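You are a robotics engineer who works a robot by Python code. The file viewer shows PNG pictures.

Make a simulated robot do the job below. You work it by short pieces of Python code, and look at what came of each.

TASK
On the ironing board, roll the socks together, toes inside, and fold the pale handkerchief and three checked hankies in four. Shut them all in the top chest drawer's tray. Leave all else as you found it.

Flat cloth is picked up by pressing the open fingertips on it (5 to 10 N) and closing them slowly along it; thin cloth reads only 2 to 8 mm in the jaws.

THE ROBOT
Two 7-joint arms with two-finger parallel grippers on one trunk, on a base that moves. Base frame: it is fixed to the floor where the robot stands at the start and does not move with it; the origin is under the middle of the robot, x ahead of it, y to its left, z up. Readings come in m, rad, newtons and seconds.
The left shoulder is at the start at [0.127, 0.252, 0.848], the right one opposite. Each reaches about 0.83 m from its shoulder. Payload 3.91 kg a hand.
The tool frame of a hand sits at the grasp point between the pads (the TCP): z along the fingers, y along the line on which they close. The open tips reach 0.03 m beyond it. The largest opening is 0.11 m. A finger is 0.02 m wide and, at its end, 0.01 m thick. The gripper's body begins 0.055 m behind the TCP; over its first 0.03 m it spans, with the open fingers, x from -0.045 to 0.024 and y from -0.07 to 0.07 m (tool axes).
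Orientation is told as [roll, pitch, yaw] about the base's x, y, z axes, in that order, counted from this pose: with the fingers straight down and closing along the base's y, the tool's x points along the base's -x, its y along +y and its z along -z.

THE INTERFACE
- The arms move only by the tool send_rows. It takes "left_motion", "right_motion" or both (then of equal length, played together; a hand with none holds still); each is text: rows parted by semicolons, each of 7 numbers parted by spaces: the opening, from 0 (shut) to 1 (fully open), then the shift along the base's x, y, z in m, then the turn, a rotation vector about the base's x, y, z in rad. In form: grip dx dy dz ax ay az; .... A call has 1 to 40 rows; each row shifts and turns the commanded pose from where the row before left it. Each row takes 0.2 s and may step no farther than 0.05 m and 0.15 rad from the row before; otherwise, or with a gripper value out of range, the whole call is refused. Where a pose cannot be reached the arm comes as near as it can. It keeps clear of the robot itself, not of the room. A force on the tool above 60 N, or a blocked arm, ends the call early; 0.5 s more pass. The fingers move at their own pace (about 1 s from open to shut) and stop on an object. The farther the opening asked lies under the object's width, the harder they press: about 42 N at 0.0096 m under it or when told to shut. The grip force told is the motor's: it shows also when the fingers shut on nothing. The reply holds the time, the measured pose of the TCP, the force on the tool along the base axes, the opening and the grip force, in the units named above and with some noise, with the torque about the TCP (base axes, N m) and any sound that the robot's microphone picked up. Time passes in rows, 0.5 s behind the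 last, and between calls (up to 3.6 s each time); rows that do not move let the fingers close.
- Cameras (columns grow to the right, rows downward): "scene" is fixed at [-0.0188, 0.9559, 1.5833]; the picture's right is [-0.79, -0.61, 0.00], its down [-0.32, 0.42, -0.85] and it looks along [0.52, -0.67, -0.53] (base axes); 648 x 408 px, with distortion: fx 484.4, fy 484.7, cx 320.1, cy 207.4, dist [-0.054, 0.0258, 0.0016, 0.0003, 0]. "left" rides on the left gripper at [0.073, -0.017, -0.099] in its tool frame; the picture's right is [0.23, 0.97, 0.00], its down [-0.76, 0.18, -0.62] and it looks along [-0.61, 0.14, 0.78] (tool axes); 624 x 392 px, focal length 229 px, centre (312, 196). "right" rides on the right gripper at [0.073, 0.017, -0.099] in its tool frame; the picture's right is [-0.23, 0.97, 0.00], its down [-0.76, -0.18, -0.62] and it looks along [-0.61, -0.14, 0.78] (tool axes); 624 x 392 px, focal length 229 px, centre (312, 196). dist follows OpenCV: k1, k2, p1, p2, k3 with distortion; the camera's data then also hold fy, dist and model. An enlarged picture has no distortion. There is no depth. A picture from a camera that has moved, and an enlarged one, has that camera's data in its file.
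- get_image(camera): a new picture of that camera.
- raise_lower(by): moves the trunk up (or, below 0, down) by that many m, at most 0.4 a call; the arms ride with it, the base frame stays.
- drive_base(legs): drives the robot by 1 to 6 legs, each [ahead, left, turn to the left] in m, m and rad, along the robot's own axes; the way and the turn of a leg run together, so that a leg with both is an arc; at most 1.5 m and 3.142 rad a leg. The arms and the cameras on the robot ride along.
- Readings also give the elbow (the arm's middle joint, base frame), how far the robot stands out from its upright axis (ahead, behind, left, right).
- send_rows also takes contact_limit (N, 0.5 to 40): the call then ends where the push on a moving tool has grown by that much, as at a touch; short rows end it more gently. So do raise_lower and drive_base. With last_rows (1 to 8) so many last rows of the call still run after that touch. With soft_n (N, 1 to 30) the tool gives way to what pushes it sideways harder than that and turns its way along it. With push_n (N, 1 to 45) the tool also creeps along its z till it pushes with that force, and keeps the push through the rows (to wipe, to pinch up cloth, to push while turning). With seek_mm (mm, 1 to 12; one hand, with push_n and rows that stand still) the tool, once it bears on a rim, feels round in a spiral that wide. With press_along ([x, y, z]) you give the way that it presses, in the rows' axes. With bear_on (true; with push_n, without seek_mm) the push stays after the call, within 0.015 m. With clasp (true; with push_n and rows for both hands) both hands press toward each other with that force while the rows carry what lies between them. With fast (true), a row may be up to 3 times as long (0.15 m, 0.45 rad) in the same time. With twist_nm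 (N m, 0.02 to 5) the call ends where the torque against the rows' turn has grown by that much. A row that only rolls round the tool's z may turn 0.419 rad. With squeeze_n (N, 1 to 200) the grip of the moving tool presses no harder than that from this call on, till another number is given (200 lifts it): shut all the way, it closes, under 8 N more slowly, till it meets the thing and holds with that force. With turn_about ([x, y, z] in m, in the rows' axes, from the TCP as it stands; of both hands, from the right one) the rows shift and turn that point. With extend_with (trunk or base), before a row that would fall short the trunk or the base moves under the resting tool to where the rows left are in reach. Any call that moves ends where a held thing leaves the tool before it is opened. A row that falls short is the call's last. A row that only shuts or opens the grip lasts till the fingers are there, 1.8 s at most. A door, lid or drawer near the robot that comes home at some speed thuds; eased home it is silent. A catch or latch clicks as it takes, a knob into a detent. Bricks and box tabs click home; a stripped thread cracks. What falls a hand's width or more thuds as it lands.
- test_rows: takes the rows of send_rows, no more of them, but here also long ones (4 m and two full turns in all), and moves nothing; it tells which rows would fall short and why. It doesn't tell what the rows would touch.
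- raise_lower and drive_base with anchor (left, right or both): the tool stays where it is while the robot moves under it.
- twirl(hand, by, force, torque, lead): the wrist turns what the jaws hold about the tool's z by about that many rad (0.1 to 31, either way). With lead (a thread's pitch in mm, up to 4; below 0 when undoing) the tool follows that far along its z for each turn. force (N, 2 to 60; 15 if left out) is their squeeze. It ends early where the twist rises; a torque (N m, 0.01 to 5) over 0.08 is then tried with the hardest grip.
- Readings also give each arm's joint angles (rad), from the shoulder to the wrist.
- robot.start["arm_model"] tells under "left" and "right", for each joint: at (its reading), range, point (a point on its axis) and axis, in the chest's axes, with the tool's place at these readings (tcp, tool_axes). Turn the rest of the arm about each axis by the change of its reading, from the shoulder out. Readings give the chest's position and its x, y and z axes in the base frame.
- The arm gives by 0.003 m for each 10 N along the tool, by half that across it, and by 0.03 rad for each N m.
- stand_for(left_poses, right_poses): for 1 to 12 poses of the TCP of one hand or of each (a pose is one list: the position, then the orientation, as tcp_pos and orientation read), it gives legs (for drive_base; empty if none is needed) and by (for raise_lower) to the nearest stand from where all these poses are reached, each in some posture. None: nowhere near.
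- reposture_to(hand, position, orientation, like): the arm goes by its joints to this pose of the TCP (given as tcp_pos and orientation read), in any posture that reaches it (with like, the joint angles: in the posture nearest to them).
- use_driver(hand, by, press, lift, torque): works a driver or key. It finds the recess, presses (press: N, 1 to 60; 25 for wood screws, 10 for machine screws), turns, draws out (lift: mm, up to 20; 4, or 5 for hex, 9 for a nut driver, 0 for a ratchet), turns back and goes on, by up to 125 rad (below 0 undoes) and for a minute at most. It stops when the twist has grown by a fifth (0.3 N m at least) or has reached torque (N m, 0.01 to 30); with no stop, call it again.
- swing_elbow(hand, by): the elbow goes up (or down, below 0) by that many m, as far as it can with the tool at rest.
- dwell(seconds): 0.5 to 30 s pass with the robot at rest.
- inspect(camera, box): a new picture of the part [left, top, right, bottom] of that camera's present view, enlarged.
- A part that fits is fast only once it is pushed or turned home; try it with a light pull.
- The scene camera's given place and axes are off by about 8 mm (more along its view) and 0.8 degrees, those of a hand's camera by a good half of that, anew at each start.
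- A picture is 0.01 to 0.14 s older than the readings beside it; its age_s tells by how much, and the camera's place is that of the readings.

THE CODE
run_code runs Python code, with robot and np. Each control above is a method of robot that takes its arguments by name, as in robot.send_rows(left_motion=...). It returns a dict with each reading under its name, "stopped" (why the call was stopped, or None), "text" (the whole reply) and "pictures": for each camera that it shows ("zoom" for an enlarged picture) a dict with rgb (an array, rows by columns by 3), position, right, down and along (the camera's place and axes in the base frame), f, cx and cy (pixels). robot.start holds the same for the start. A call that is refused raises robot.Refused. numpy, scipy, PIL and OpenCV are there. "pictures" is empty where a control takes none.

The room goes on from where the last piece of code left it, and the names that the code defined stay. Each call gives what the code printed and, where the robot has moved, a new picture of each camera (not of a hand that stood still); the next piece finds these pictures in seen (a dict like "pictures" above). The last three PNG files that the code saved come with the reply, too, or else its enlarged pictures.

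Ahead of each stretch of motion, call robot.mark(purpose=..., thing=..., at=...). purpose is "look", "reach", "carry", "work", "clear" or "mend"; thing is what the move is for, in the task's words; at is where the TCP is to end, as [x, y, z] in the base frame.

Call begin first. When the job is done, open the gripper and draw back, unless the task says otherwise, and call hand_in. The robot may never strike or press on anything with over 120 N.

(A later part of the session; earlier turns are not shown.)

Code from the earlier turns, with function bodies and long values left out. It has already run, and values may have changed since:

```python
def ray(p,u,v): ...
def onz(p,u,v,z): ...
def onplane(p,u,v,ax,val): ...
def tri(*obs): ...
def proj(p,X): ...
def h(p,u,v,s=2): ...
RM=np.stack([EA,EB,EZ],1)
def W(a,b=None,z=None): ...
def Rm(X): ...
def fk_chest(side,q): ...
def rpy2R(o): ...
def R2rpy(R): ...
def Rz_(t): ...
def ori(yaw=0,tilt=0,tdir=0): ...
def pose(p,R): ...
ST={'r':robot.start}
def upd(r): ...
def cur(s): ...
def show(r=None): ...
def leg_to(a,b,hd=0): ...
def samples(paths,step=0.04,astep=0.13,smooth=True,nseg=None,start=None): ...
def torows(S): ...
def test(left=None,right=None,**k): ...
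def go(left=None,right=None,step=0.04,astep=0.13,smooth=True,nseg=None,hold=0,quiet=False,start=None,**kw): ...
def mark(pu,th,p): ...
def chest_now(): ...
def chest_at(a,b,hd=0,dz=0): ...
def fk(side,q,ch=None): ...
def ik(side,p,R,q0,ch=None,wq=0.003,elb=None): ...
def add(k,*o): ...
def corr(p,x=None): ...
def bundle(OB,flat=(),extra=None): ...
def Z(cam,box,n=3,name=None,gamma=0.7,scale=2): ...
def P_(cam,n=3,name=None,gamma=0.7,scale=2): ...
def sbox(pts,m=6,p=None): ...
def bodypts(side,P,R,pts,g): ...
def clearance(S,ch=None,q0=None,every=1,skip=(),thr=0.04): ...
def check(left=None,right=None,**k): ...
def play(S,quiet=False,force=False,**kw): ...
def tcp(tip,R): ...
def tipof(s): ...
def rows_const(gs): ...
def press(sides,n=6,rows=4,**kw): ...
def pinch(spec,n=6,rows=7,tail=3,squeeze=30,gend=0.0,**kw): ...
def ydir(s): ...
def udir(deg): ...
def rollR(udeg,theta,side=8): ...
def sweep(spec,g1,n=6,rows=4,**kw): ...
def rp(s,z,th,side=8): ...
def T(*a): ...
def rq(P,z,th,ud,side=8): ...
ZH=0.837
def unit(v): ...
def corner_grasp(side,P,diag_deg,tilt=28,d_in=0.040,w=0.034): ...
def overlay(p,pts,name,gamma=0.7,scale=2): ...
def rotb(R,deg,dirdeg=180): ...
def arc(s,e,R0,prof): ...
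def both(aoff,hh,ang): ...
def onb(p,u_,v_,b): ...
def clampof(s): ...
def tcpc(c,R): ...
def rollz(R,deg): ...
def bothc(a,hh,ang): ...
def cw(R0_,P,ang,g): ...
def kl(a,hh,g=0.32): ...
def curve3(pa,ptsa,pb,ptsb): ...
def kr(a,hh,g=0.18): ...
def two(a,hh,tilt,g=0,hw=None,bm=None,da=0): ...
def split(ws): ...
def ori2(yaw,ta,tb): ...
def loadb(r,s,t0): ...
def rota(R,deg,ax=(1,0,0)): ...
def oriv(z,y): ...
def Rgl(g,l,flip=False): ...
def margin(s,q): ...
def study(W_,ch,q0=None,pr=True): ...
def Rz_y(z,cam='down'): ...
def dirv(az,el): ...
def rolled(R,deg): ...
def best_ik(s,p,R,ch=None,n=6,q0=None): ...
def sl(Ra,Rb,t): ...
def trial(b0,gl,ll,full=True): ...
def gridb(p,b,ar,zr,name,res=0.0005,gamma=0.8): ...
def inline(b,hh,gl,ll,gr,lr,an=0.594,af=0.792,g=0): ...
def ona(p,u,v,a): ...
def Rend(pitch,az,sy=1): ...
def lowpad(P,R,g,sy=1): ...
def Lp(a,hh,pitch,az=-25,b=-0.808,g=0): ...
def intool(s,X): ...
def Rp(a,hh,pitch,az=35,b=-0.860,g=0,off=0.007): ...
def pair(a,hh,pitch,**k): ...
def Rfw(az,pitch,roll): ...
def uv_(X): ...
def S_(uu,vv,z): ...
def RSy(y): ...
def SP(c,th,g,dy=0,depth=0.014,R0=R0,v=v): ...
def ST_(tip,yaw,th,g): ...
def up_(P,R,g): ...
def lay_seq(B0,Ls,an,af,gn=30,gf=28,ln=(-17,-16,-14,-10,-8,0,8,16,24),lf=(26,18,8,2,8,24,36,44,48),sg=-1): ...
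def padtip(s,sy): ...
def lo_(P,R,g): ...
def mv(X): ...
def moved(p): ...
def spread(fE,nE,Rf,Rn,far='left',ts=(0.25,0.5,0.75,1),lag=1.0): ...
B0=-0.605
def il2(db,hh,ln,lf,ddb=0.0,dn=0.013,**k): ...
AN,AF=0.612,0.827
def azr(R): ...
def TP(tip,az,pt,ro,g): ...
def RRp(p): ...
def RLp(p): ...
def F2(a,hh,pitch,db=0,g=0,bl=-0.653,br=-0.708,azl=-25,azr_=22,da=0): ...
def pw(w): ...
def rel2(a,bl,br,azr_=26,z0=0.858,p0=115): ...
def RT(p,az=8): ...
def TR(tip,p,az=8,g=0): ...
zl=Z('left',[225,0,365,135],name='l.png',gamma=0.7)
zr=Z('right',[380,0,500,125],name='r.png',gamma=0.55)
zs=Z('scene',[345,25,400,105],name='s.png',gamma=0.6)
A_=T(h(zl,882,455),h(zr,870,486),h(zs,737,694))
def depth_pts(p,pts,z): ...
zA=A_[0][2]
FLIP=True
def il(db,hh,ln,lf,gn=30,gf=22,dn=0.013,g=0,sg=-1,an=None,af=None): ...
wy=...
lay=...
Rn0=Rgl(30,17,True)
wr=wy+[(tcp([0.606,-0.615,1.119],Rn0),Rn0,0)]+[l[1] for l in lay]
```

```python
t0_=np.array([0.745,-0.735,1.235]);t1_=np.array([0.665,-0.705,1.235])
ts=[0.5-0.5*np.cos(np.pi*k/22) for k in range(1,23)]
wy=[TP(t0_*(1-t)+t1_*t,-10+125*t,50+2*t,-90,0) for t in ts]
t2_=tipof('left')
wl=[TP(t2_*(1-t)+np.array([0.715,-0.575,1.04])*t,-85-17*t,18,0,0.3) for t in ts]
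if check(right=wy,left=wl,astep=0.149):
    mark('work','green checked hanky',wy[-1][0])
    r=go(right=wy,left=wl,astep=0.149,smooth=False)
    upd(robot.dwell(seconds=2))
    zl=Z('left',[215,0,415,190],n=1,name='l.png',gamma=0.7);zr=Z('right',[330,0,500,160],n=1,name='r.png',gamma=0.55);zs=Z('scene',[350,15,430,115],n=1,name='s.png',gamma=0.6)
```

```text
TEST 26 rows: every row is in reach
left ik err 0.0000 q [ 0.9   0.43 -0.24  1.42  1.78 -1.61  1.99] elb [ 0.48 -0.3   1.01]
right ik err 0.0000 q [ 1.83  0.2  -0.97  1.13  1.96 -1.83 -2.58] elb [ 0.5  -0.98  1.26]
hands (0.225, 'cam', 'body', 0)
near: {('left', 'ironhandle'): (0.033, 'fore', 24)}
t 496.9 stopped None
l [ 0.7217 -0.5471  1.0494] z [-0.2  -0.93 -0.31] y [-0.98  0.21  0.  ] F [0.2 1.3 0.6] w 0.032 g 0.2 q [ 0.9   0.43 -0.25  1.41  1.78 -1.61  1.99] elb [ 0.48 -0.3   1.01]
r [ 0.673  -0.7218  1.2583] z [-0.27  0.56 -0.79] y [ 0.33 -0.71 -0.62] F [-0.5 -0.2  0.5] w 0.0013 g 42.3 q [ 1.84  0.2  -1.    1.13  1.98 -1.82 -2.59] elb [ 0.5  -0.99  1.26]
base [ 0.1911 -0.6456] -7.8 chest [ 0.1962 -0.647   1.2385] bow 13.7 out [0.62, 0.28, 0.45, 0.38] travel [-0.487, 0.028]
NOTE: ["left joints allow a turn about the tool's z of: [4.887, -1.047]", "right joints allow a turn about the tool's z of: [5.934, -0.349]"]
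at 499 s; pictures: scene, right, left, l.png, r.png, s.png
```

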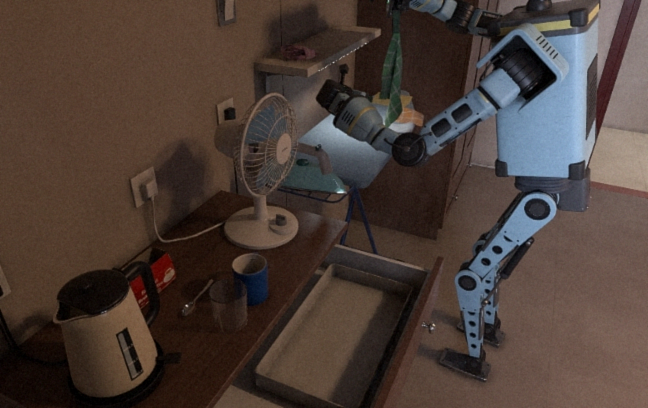

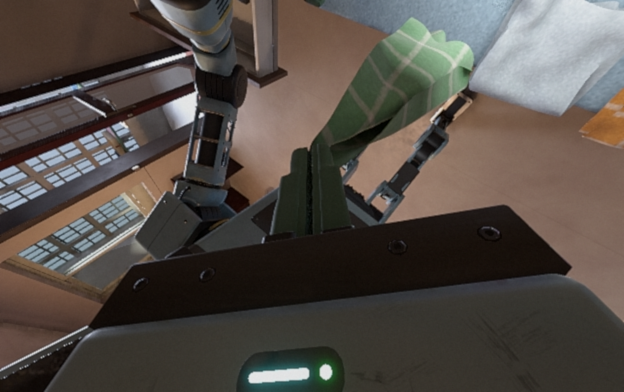

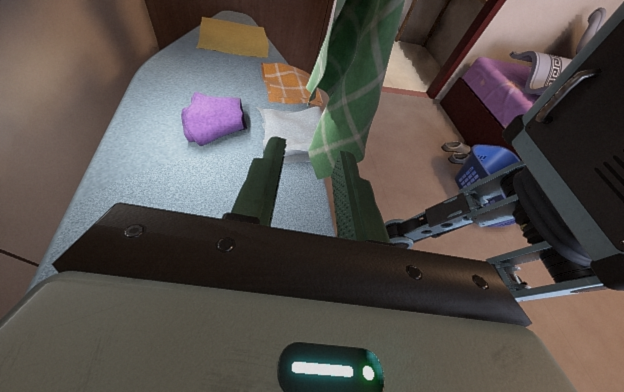

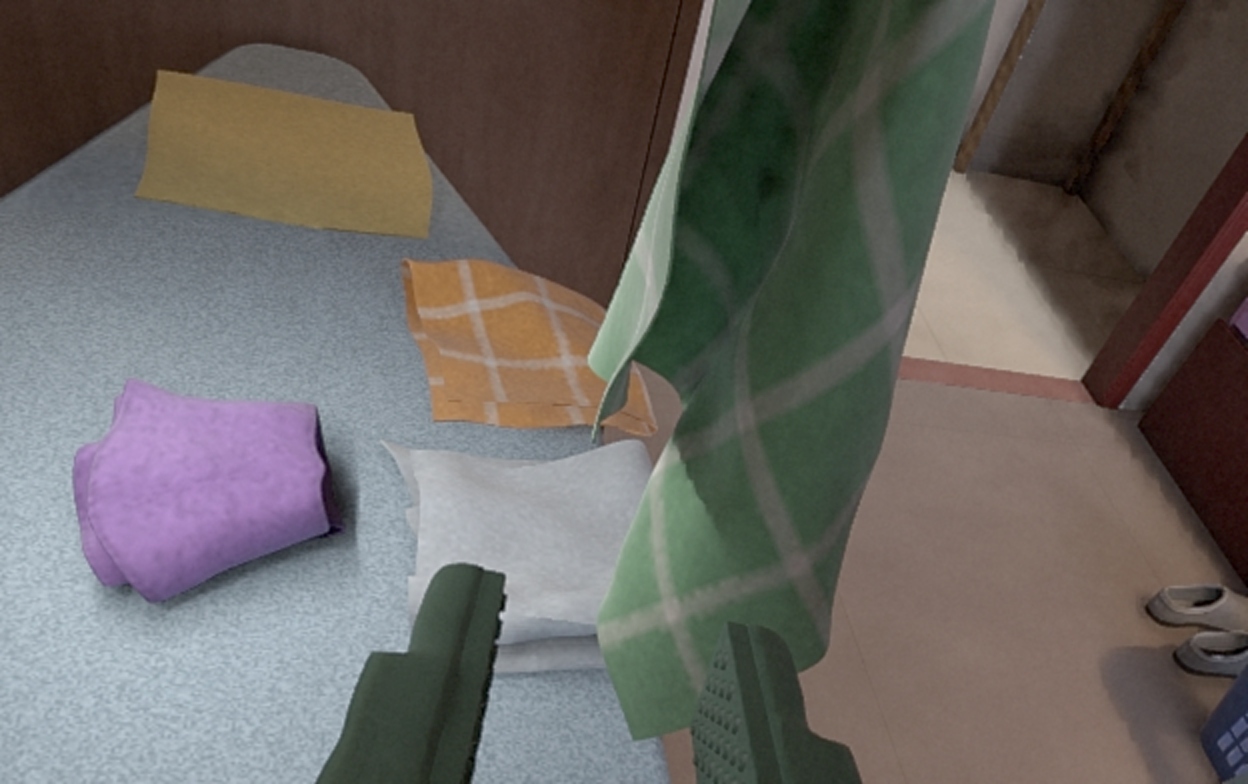

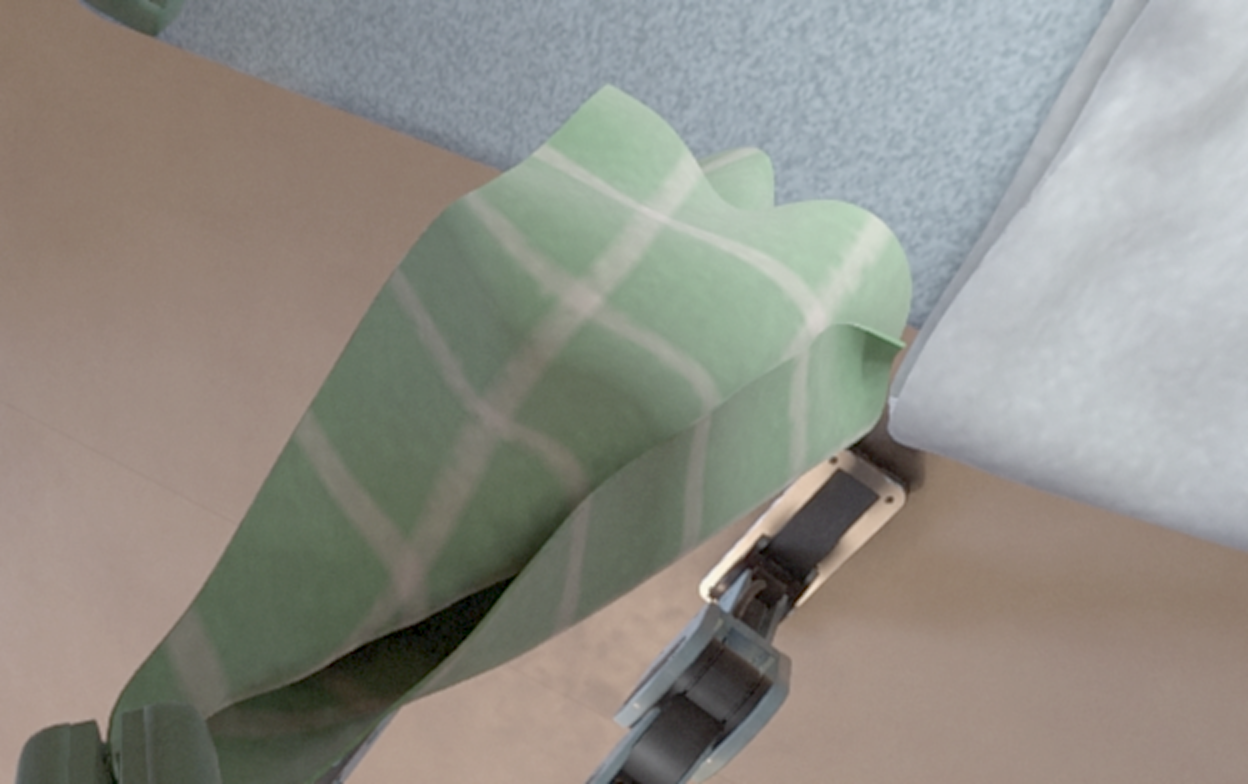

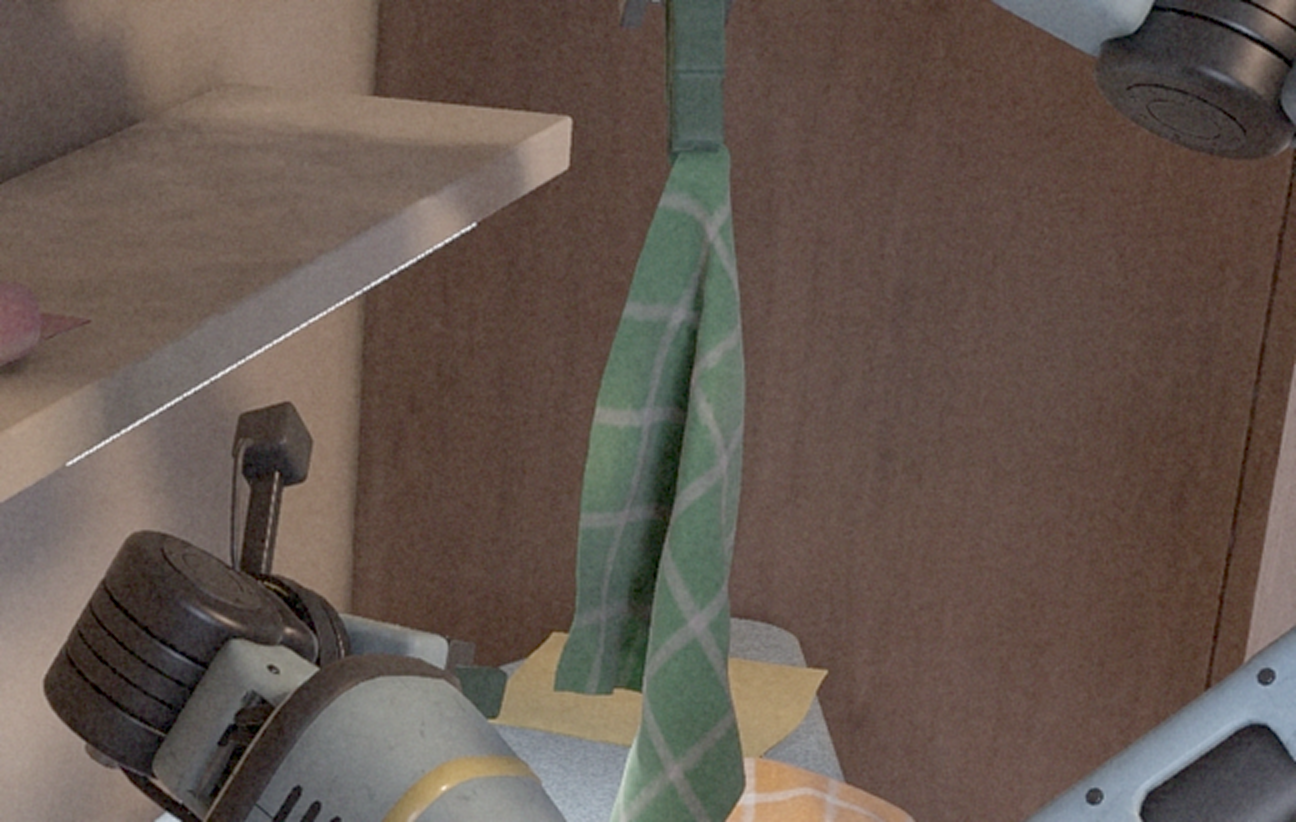

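```python
print('B',T(h(zl,594,442),h(zr,609,85),h(zs,554,690)), T(h(zl,594,442),h(zr,609,85)))
eL=[(594,442),(600,405),(615,375),(640,340),(662,300),(672,250),(680,190),(690,130),(703,70),(714,0)]
curve3(zr,[(540,148),(467,195),(398,267)],zl,eL)
print('bottom stripe',T(h(zr,692,163),h(zs,600,692)), T(h(zr,692,163),h(zl,626,400)))
zr2=Z('right',[285,120,345,180],name='r.png',gamma=0.55)
```

```text
B (array([ 0.6978, -0.6716,  1.0083]), [0.0036, 0.0041, 0.0009]) (array([ 0.6978, -0.6717,  1.0092]), [0.0038, 0.0038])
(540, 148) (array([ 0.6951, -0.6786,  1.0661]), [0.0, 0.0])
(467, 195) (array([ 0.6954, -0.678 ,  1.0942]), [0.0024, 0.0024])
(398, 267) (array([ 0.6901, -0.6731,  1.0988]), [0.0097, 0.0097])
bottom stripe (array([ 0.6839, -0.6936,  1.0019]), [0.0001, 0.0001]) (array([ 0.6873, -0.6947,  1.0058]), [0.0022, 0.0022])
at 499 s; pictures: r.png
```

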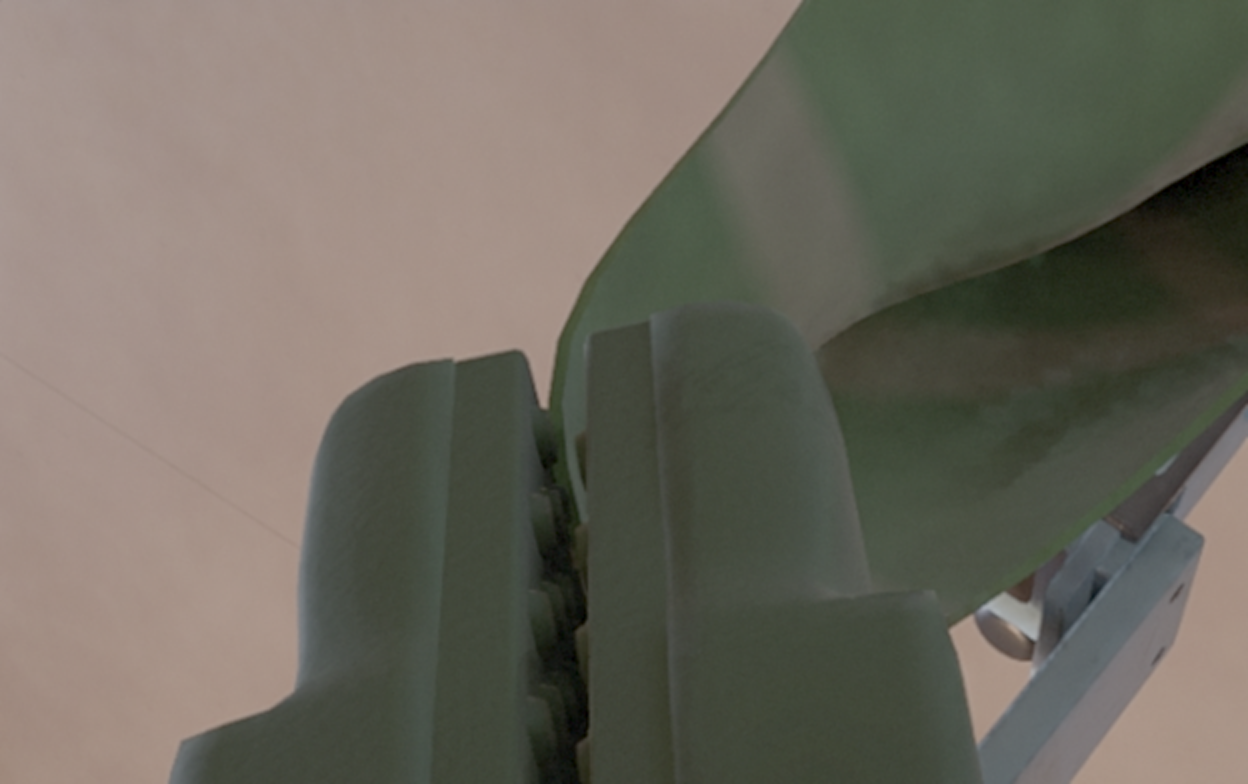

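```python
RG_=Rfw(-108,25,0);zg=RM.T@RG_[:,2]
tg=np.array([0.688,-0.696,1.023])
mark('reach','green checked hanky',tcp(tg,RG_))
w=[(tcp(tg-0.04*zg,RG_),RG_,0.26)]
if check(left=w+[(tcp(tg,RG_),RG_,0.26)]):
    r=go(left=w,step=0.022)
    zl=Z('left',[250,50,390,190],n=1,name='l.png',gamma=0.7);zr=Z('right',[330,0,500,160],n=1,name='r.png',gamma=0.55);zs=Z('scene',[365,60,415,115],n=1,name='s.png',gamma=0.6)
```

```text
TEST 4 rows: every row is in reach
left ik err 0.0000 q [ 0.98  0.25 -0.45  1.42  1.6  -1.54  2.06] elb [ 0.5  -0.36  1.01]
right ik err 0.0000 q [ 1.84  0.2  -1.    1.12  1.98 -1.82 -2.59] elb [ 0.5  -0.99  1.26]
hands (0.13, 'cam', 'fing', 4)
near: {('left', 'ironhandle'): (0.033, 'fore', 0)}
t 500.4 stopped None
l [ 0.7072 -0.6364  1.0528] z [-0.28 -0.86 -0.43] y [-0.95  0.31 -0.  ] F [0.2 1.2 0.4] w 0.0291 g 0.1 q [ 1.01  0.3  -0.42  1.41  1.65 -1.6   2.06] elb [ 0.5  -0.34  1.02]
r [ 0.6732 -0.7219  1.2583] z [-0.26  0.56 -0.79] y [ 0.33 -0.71 -0.62] F [-0.6 -0.3  0.7] w 0.0013 g 41.9 q [ 1.84  0.2  -1.    1.13  1.98 -1.82 -2.59] elb [ 0.5  -0.99  1.26]
base [ 0.1911 -0.6456] -7.8 chest [ 0.1961 -0.6472  1.2385] bow 13.7 out [0.62, 0.28, 0.41, 0.38] travel [-0.487, 0.028]
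NOTE: ["left joints allow a turn about the tool's z of: [5.061, -0.873]"]
at 500 s; pictures: scene, left, l.png, r.png, s.png
```

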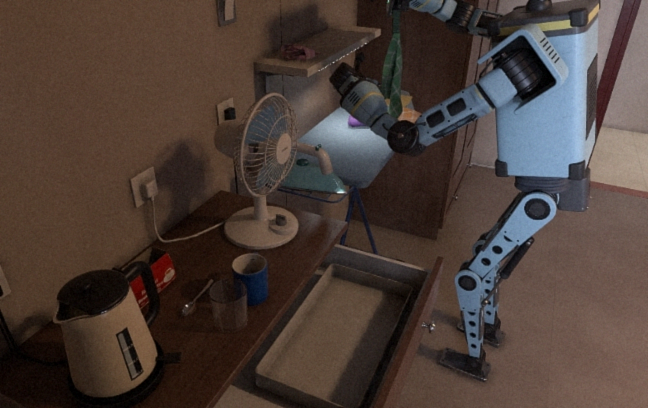

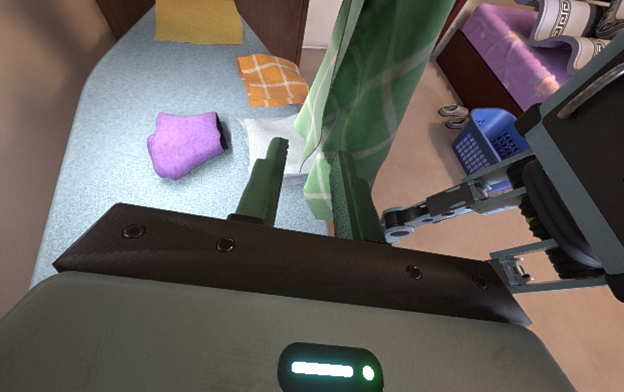

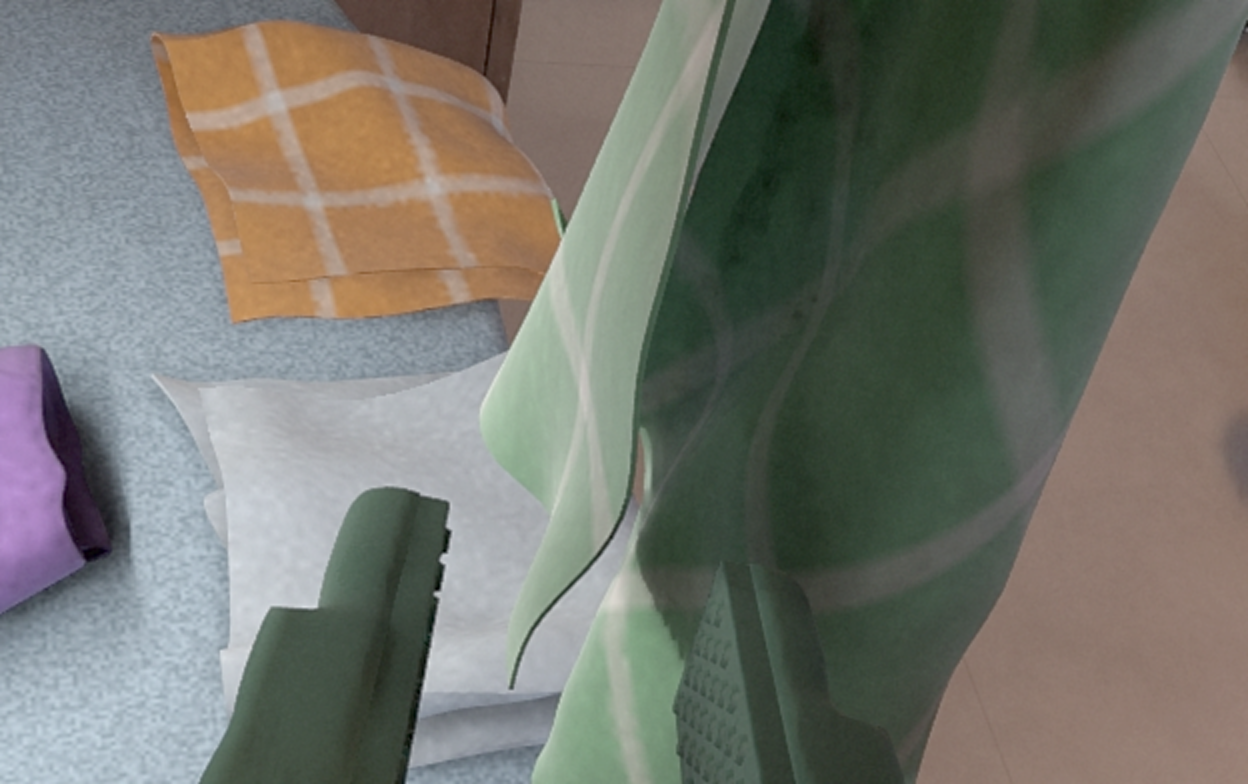

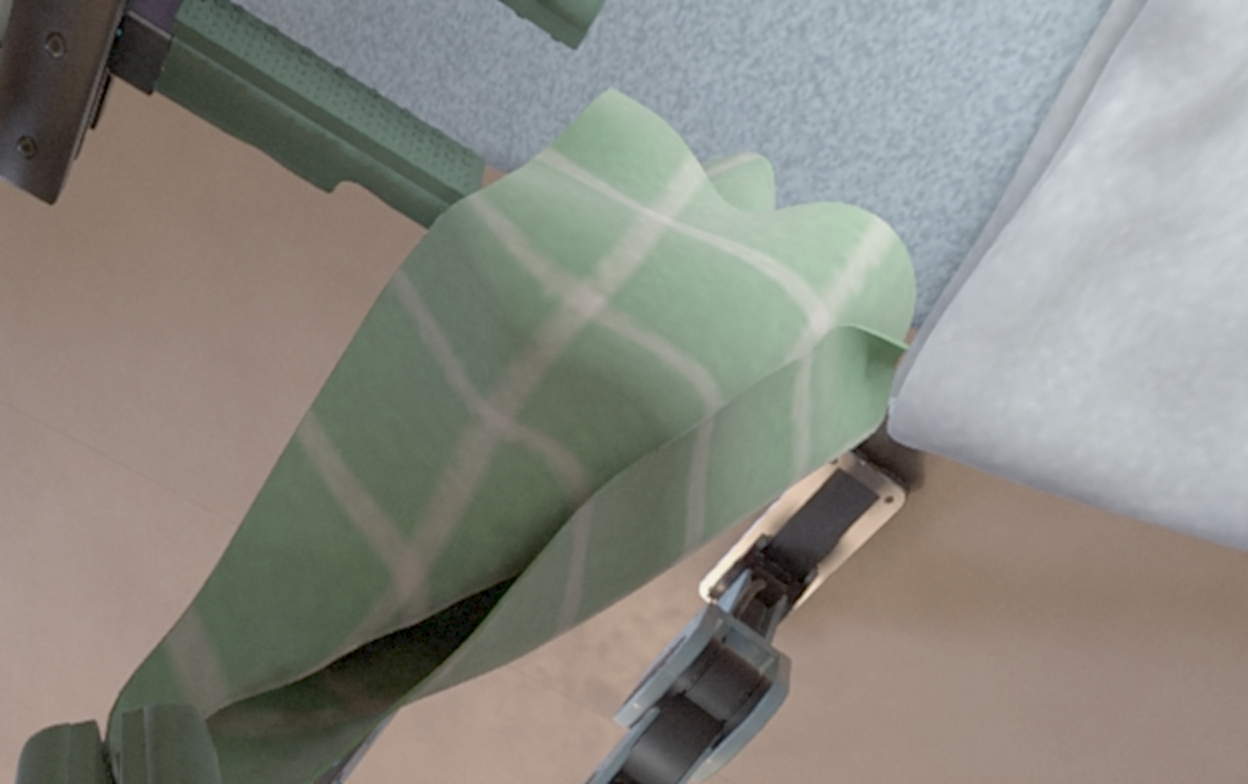

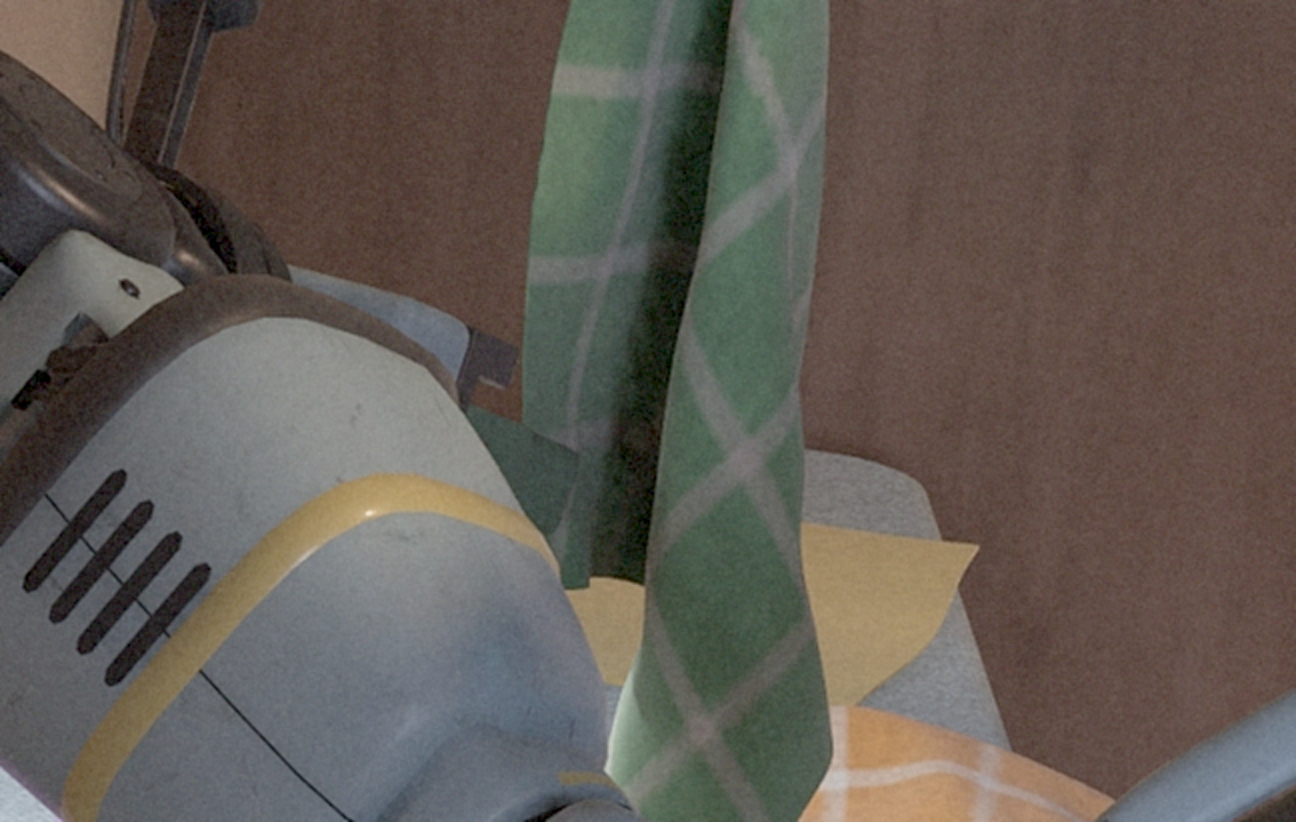

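```python
B_=T(h(zl,511,688),h(zr,611,89));print(B_,intool('left',B_[0]))
E_=T(h(zl,606,540),h(zr,545,150));print(E_,intool('left',E_[0]))
S_=T(h(zl,553,510),h(zr,692,165));print(S_,intool('left',S_[0]))
print('left finger tips seen by right cam',proj(zr,W(padtip('left',1)))*2,proj(zr,W(padtip('left',-1)))*2)
```

```text
(array([ 0.6972, -0.6719,  1.0077]), [0.0041, 0.0041]) [-0.0249 -0.0014  0.0227]
(array([ 0.6913, -0.6725,  1.0403]), [0.0034, 0.0034]) [0.0056 0.0039 0.0108]
(array([ 0.6893, -0.6966,  1.0147]), [0.0022, 0.0022]) [-0.0074 -0.0017  0.0431]
left finger tips seen by right cam [480.4098 142.4117] [574.8252  -8.9156]
at 500 s; pictures: none, as the robot has not moved
```

```python
tg=tipof('left')+0.039*zg+(RM.T@RG_)@[0.001,0.0005,0]
r=go(left=[(tcp(tg,RG_),RG_,0.24),(tcp(tg,RG_),RG_,0)],step=0.014,nseg=[0,2],hold=3)
zl=Z('left',[250,70,390,210],n=1,name='l.png',gamma=0.7);zr=Z('right',[330,0,500,160],n=1,name='r.png',gamma=0.55)
print(np.linalg.norm(tipof('left')-tipof('right')))
```

```text
t 502.9 stopped None
l [ 0.6955 -0.6694  1.0369] z [-0.29 -0.86 -0.42] y [-0.95  0.31  0.  ] F [0.2 1.4 0.8] w 0.0019 g 42.0 q [ 0.98  0.25 -0.45  1.42  1.61 -1.54  2.06] elb [ 0.5  -0.36  1.01]
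r [ 0.6731 -0.7218  1.2584] z [-0.26  0.56 -0.79] y [ 0.33 -0.71 -0.62] F [-0.5 -0.2  1. ] w 0.0013 g 41.8 q [ 1.84  0.2  -1.    1.13  1.98 -1.82 -2.59] elb [ 0.5  -0.99  1.26]
base [ 0.1911 -0.6456] -7.8 chest [ 0.1962 -0.647   1.2385] bow 13.7 out [0.62, 0.28, 0.39, 0.38] travel [-0.487, 0.028]
NOTE: ["left joints allow a turn about the tool's z of: [5.061, -0.873]"]
0.21177759798878165
at 503 s; pictures: scene, left, l.png, r.png
```

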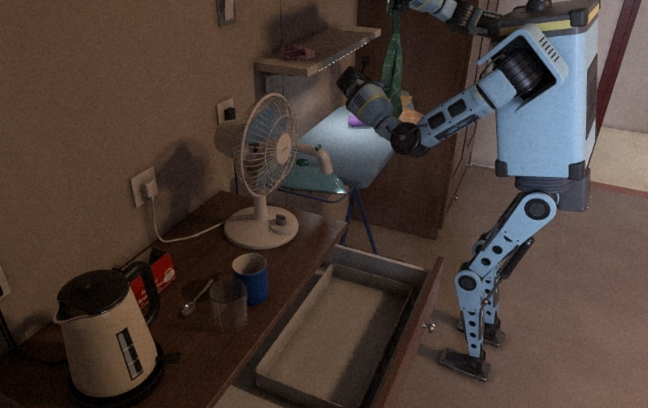

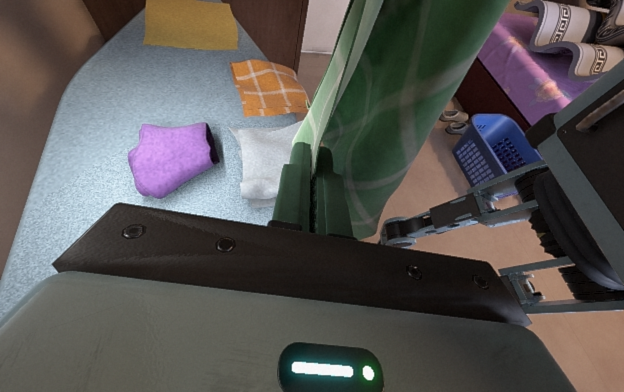

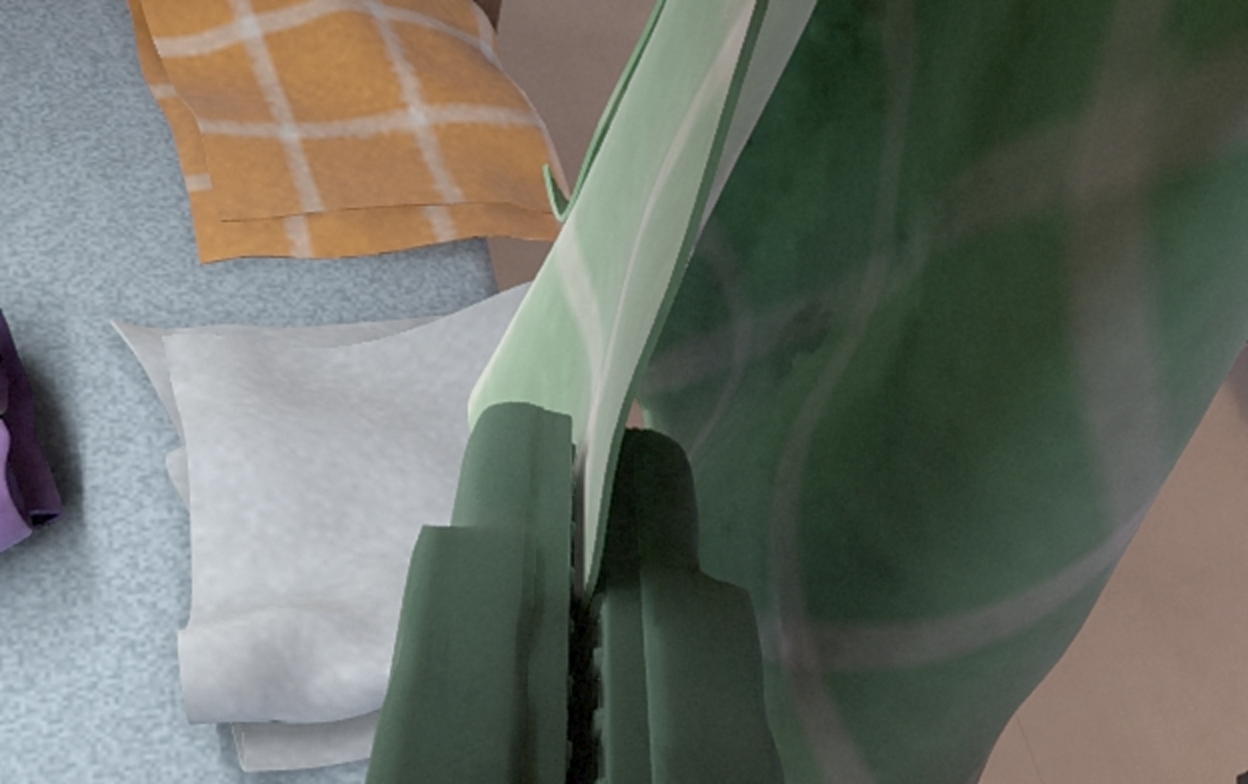

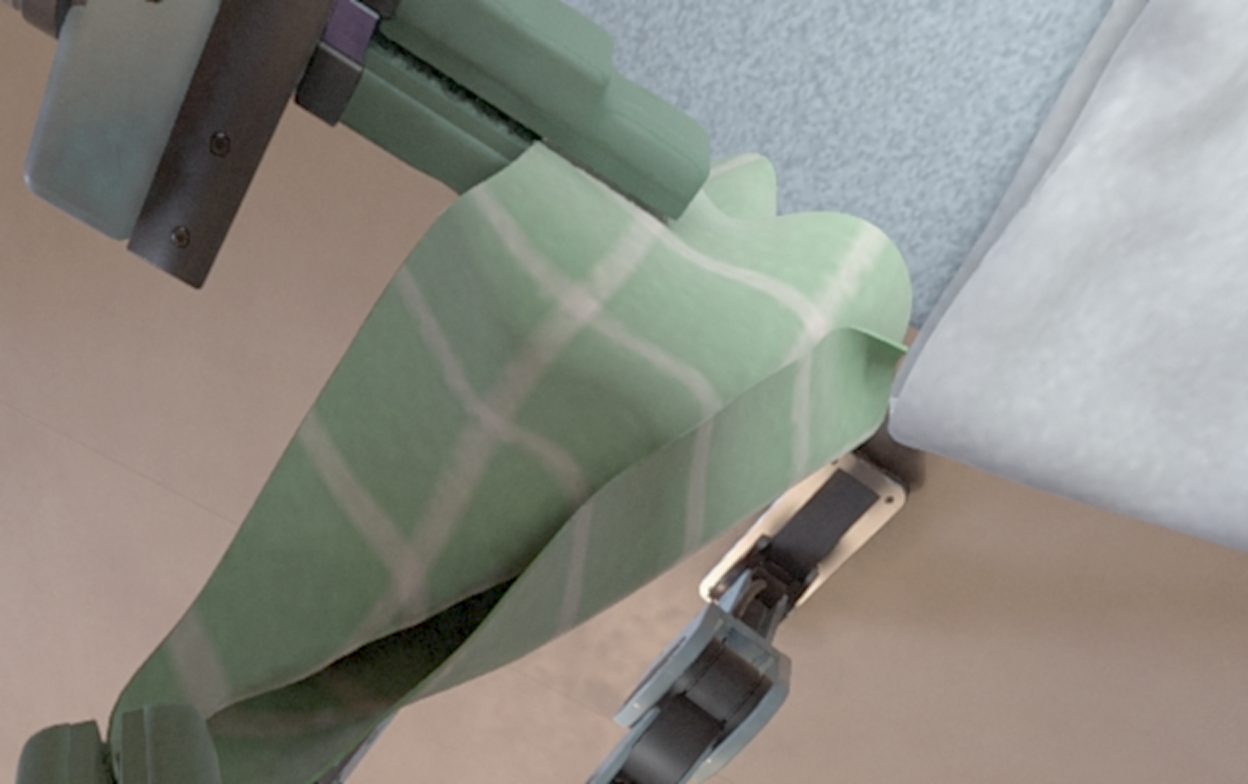

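```python
F_,N_=spread([0.797,-0.61,1.105],[0.604,-0.61,1.119],Rgl(17,-26),Rgl(30,17,True))
AN,AF=0.610,0.817
p_=il(-0.03,0.24,-17,24)
F_.append(p_[0]);N_.append(p_[1])
pw(F_);pw(N_)
if check(left=F_,right=N_):
    mark('work','green checked hanky',F_[-1][0])
    r=go(left=F_,right=N_,step=0.025,astep=0.1,hold=2)
    pl=P_('left',n=1,name='l.png');pr=P_('right',n=1,name='r.png');ps=Z('scene',[320,45,430,170],n=1,name='s.png',gamma=0.6)
```

```text
tip [ 0.694 -0.674  1.045] z [-0.24 -0.75 -0.62] x [-0.5  -0.45  0.74] g 0
tip [ 0.714 -0.653  1.065] z [-0.12 -0.62 -0.78] x [-0.78 -0.42  0.46] g 0
tip [ 0.749 -0.631  1.085] z [ 0.07 -0.5  -0.86] x [-0.95 -0.31  0.1 ] g 0
tip [ 0.797 -0.61   1.105] z [ 0.29 -0.42 -0.86] x [-0.96 -0.13 -0.26] g 0
tip [ 0.817 -0.575  1.077] z [ 0.37 -0.38 -0.85] x [-0.93 -0.15 -0.34] g 0
tip [ 0.605 -0.682  1.227] z [-0.06  0.53 -0.84] x [0.96 0.27 0.1 ] g 0
tip [ 0.576 -0.658  1.199] z [ 0.14  0.47 -0.87] x [0.97 0.12 0.22] g 0
tip [ 0.572 -0.634  1.164] z [ 0.33  0.38 -0.87] x [ 0.94 -0.02  0.35] g 0
tip [ 0.604 -0.61   1.119] z [ 0.5   0.25 -0.83] x [ 0.87 -0.15  0.48] g 0
tip [ 0.61  -0.575  1.09 ] z [ 0.5   0.25 -0.83] x [ 0.87 -0.15  0.48] g 0
TEST 18 rows: every row is in reach
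left ik err 0.0000 q [ 1.36  0.52 -0.78  1.57  1.06 -1.53  0.98] elb [ 0.55 -0.29  1.12]
right ik err 0.0000 q [ 1.79  0.06 -1.43  1.91  1.03 -1.51 -1.37] elb [ 0.51 -0.94  1.23]
hands (0.071, 'fore', 'body', 18)
near: {('left', 'shelf'): (0.038, 'body', 18)}
t 508.8 stopped None
l [ 0.8056 -0.5638  1.1021] z [ 0.37 -0.38 -0.84] y [ 0.    0.91 -0.41] F [-0.1  1.3  0.1] w 0.0019 g 41.8 q [ 1.35  0.51 -0.76  1.57  1.05 -1.54  0.97] elb [ 0.54 -0.29  1.12]
r [ 0.5946 -0.5827  1.1139] z [ 0.5   0.25 -0.83] y [ 0.   -0.96 -0.29] F [-0.4 -0.4  0.8] w 0.0013 g 42.0 q [ 1.82  0.07 -1.46  1.92  1.05 -1.47 -1.35] elb [ 0.51 -0.94  1.24]
base [ 0.1911 -0.6456] -7.8 chest [ 0.1961 -0.647   1.2386] bow 13.7 out [0.62, 0.28, 0.48, 0.32] travel [-0.487, 0.028]
NOTE: ["left joints allow a turn about the tool's z of: [4.014, -2.793]", "right joints allow a turn about the tool's z of: [4.887, -1.745]"]
at 511 s; pictures: scene, right, left, l.png, r.png, s.png
```

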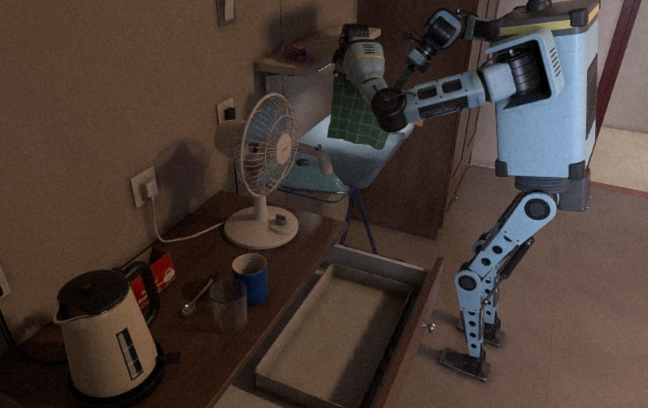

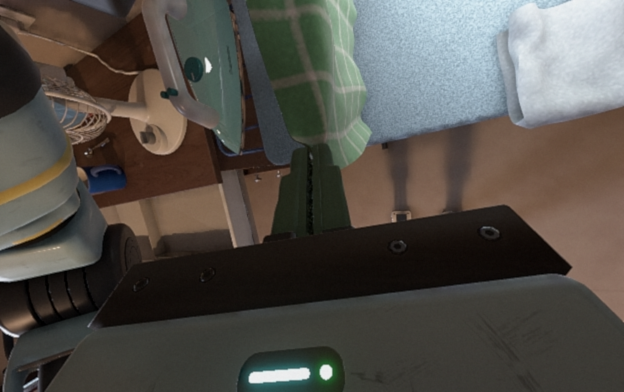

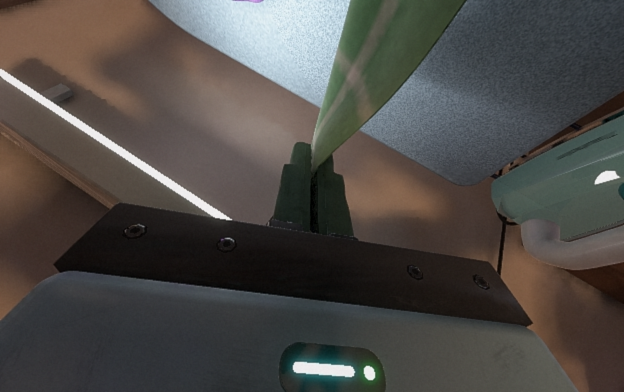

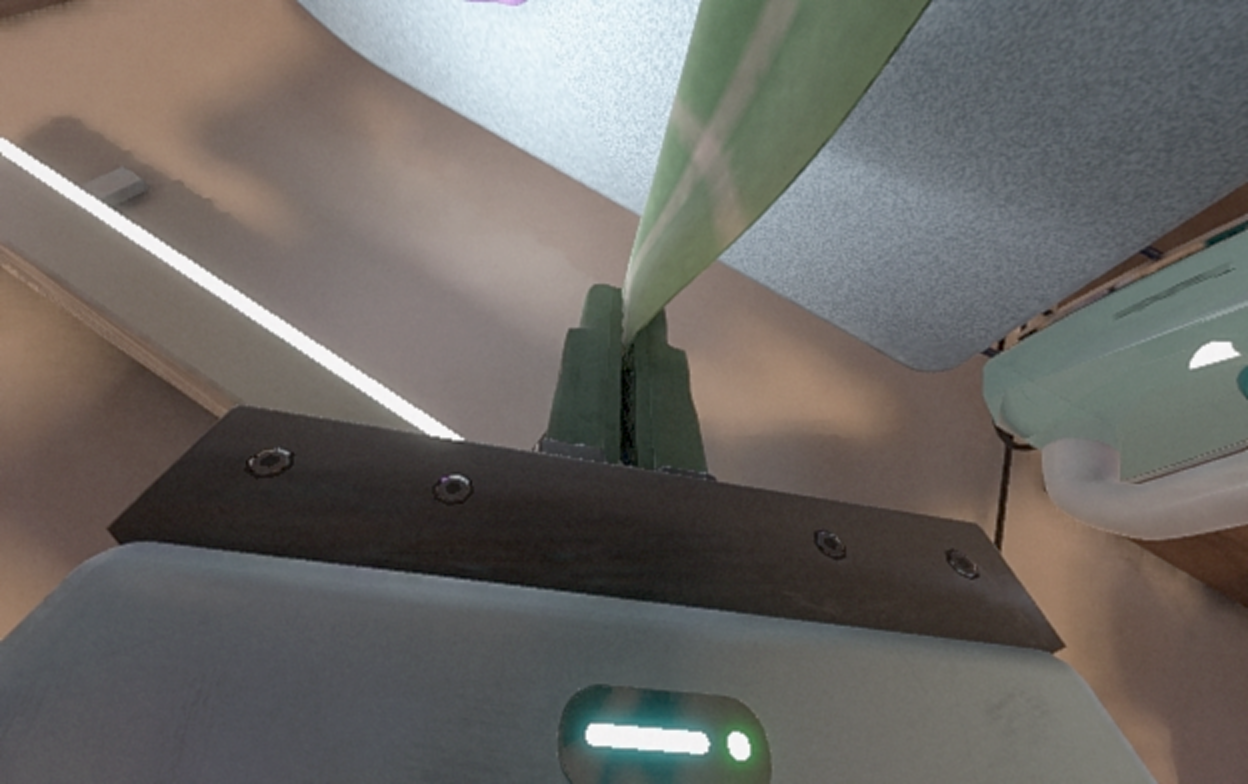

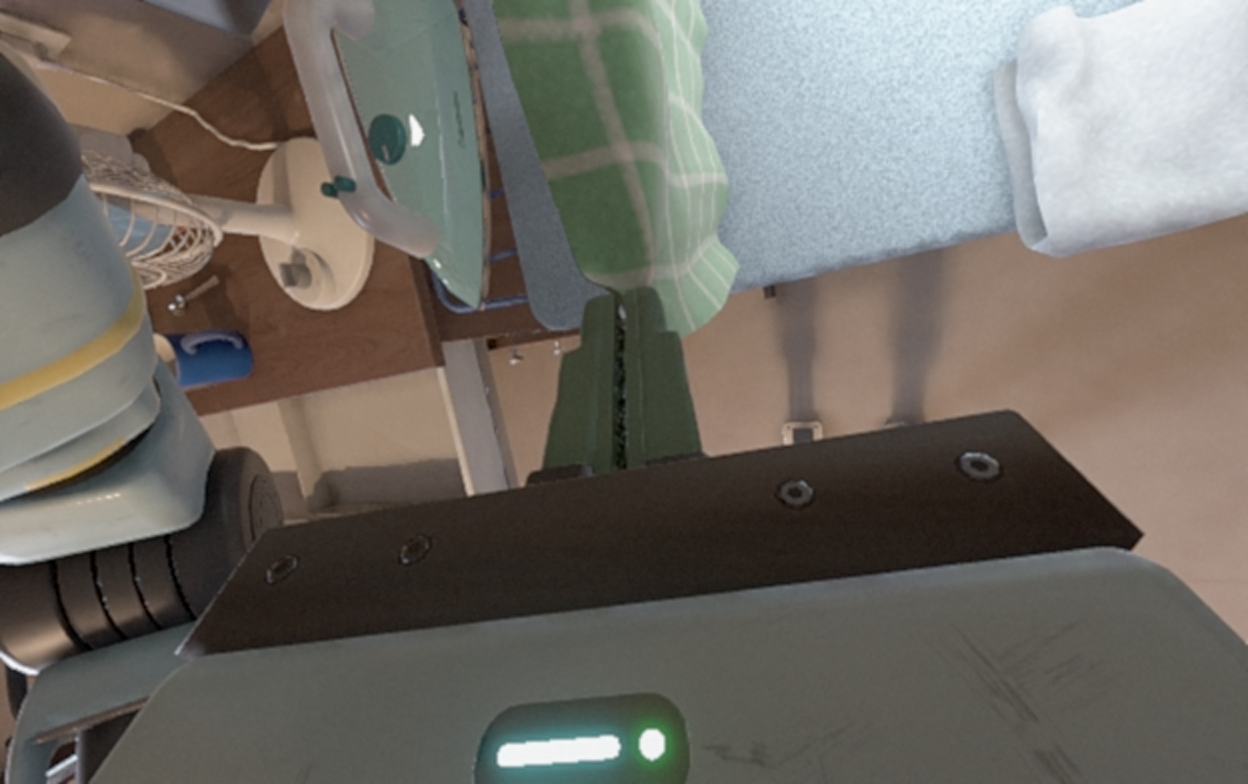

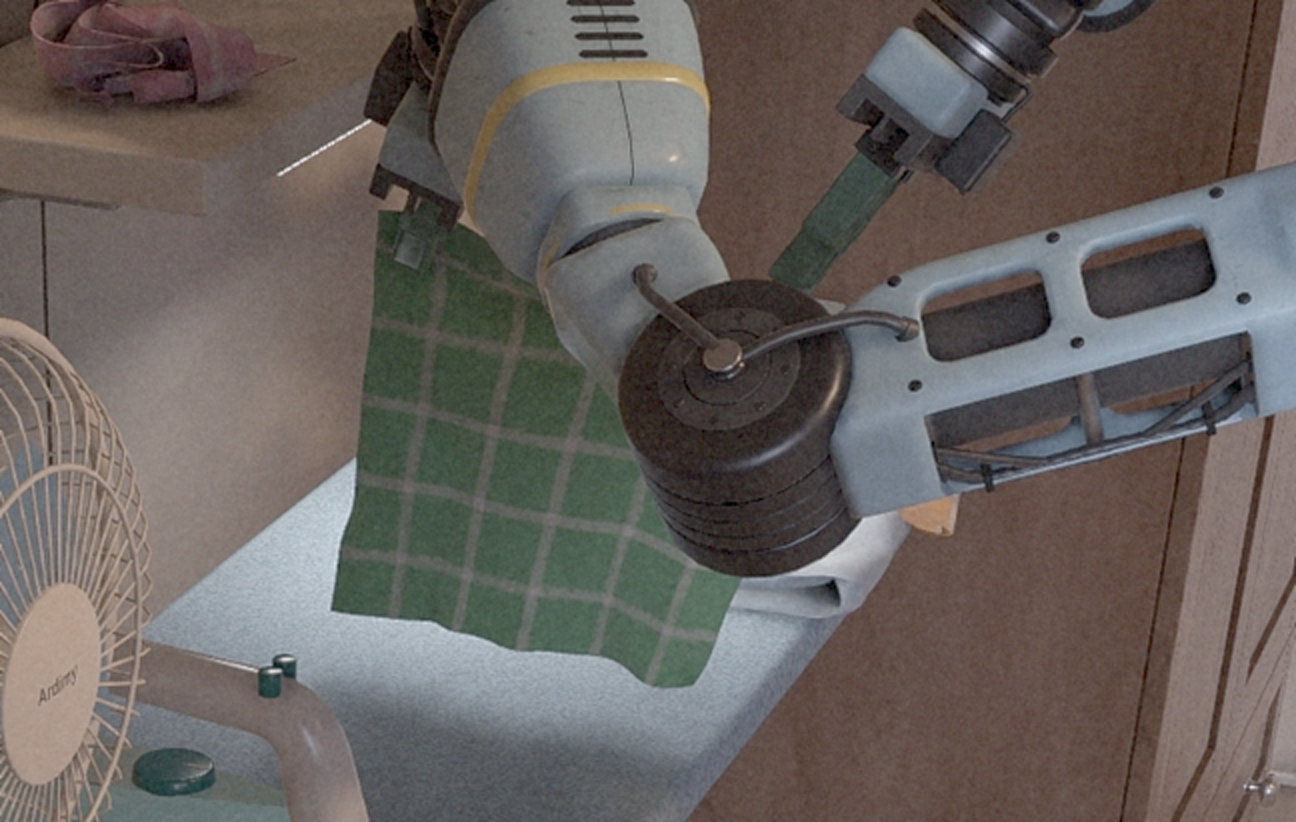

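```python
zr=Z('right',[270,0,420,180],name='r.png',gamma=0.7);zs=Z('scene',[325,95,400,160],name='s.png',gamma=0.65)
print(Rm(zr['position']))
```

```text
[ 0.6078 -0.633   1.2208]
at 511 s; pictures: r.png, s.png
```

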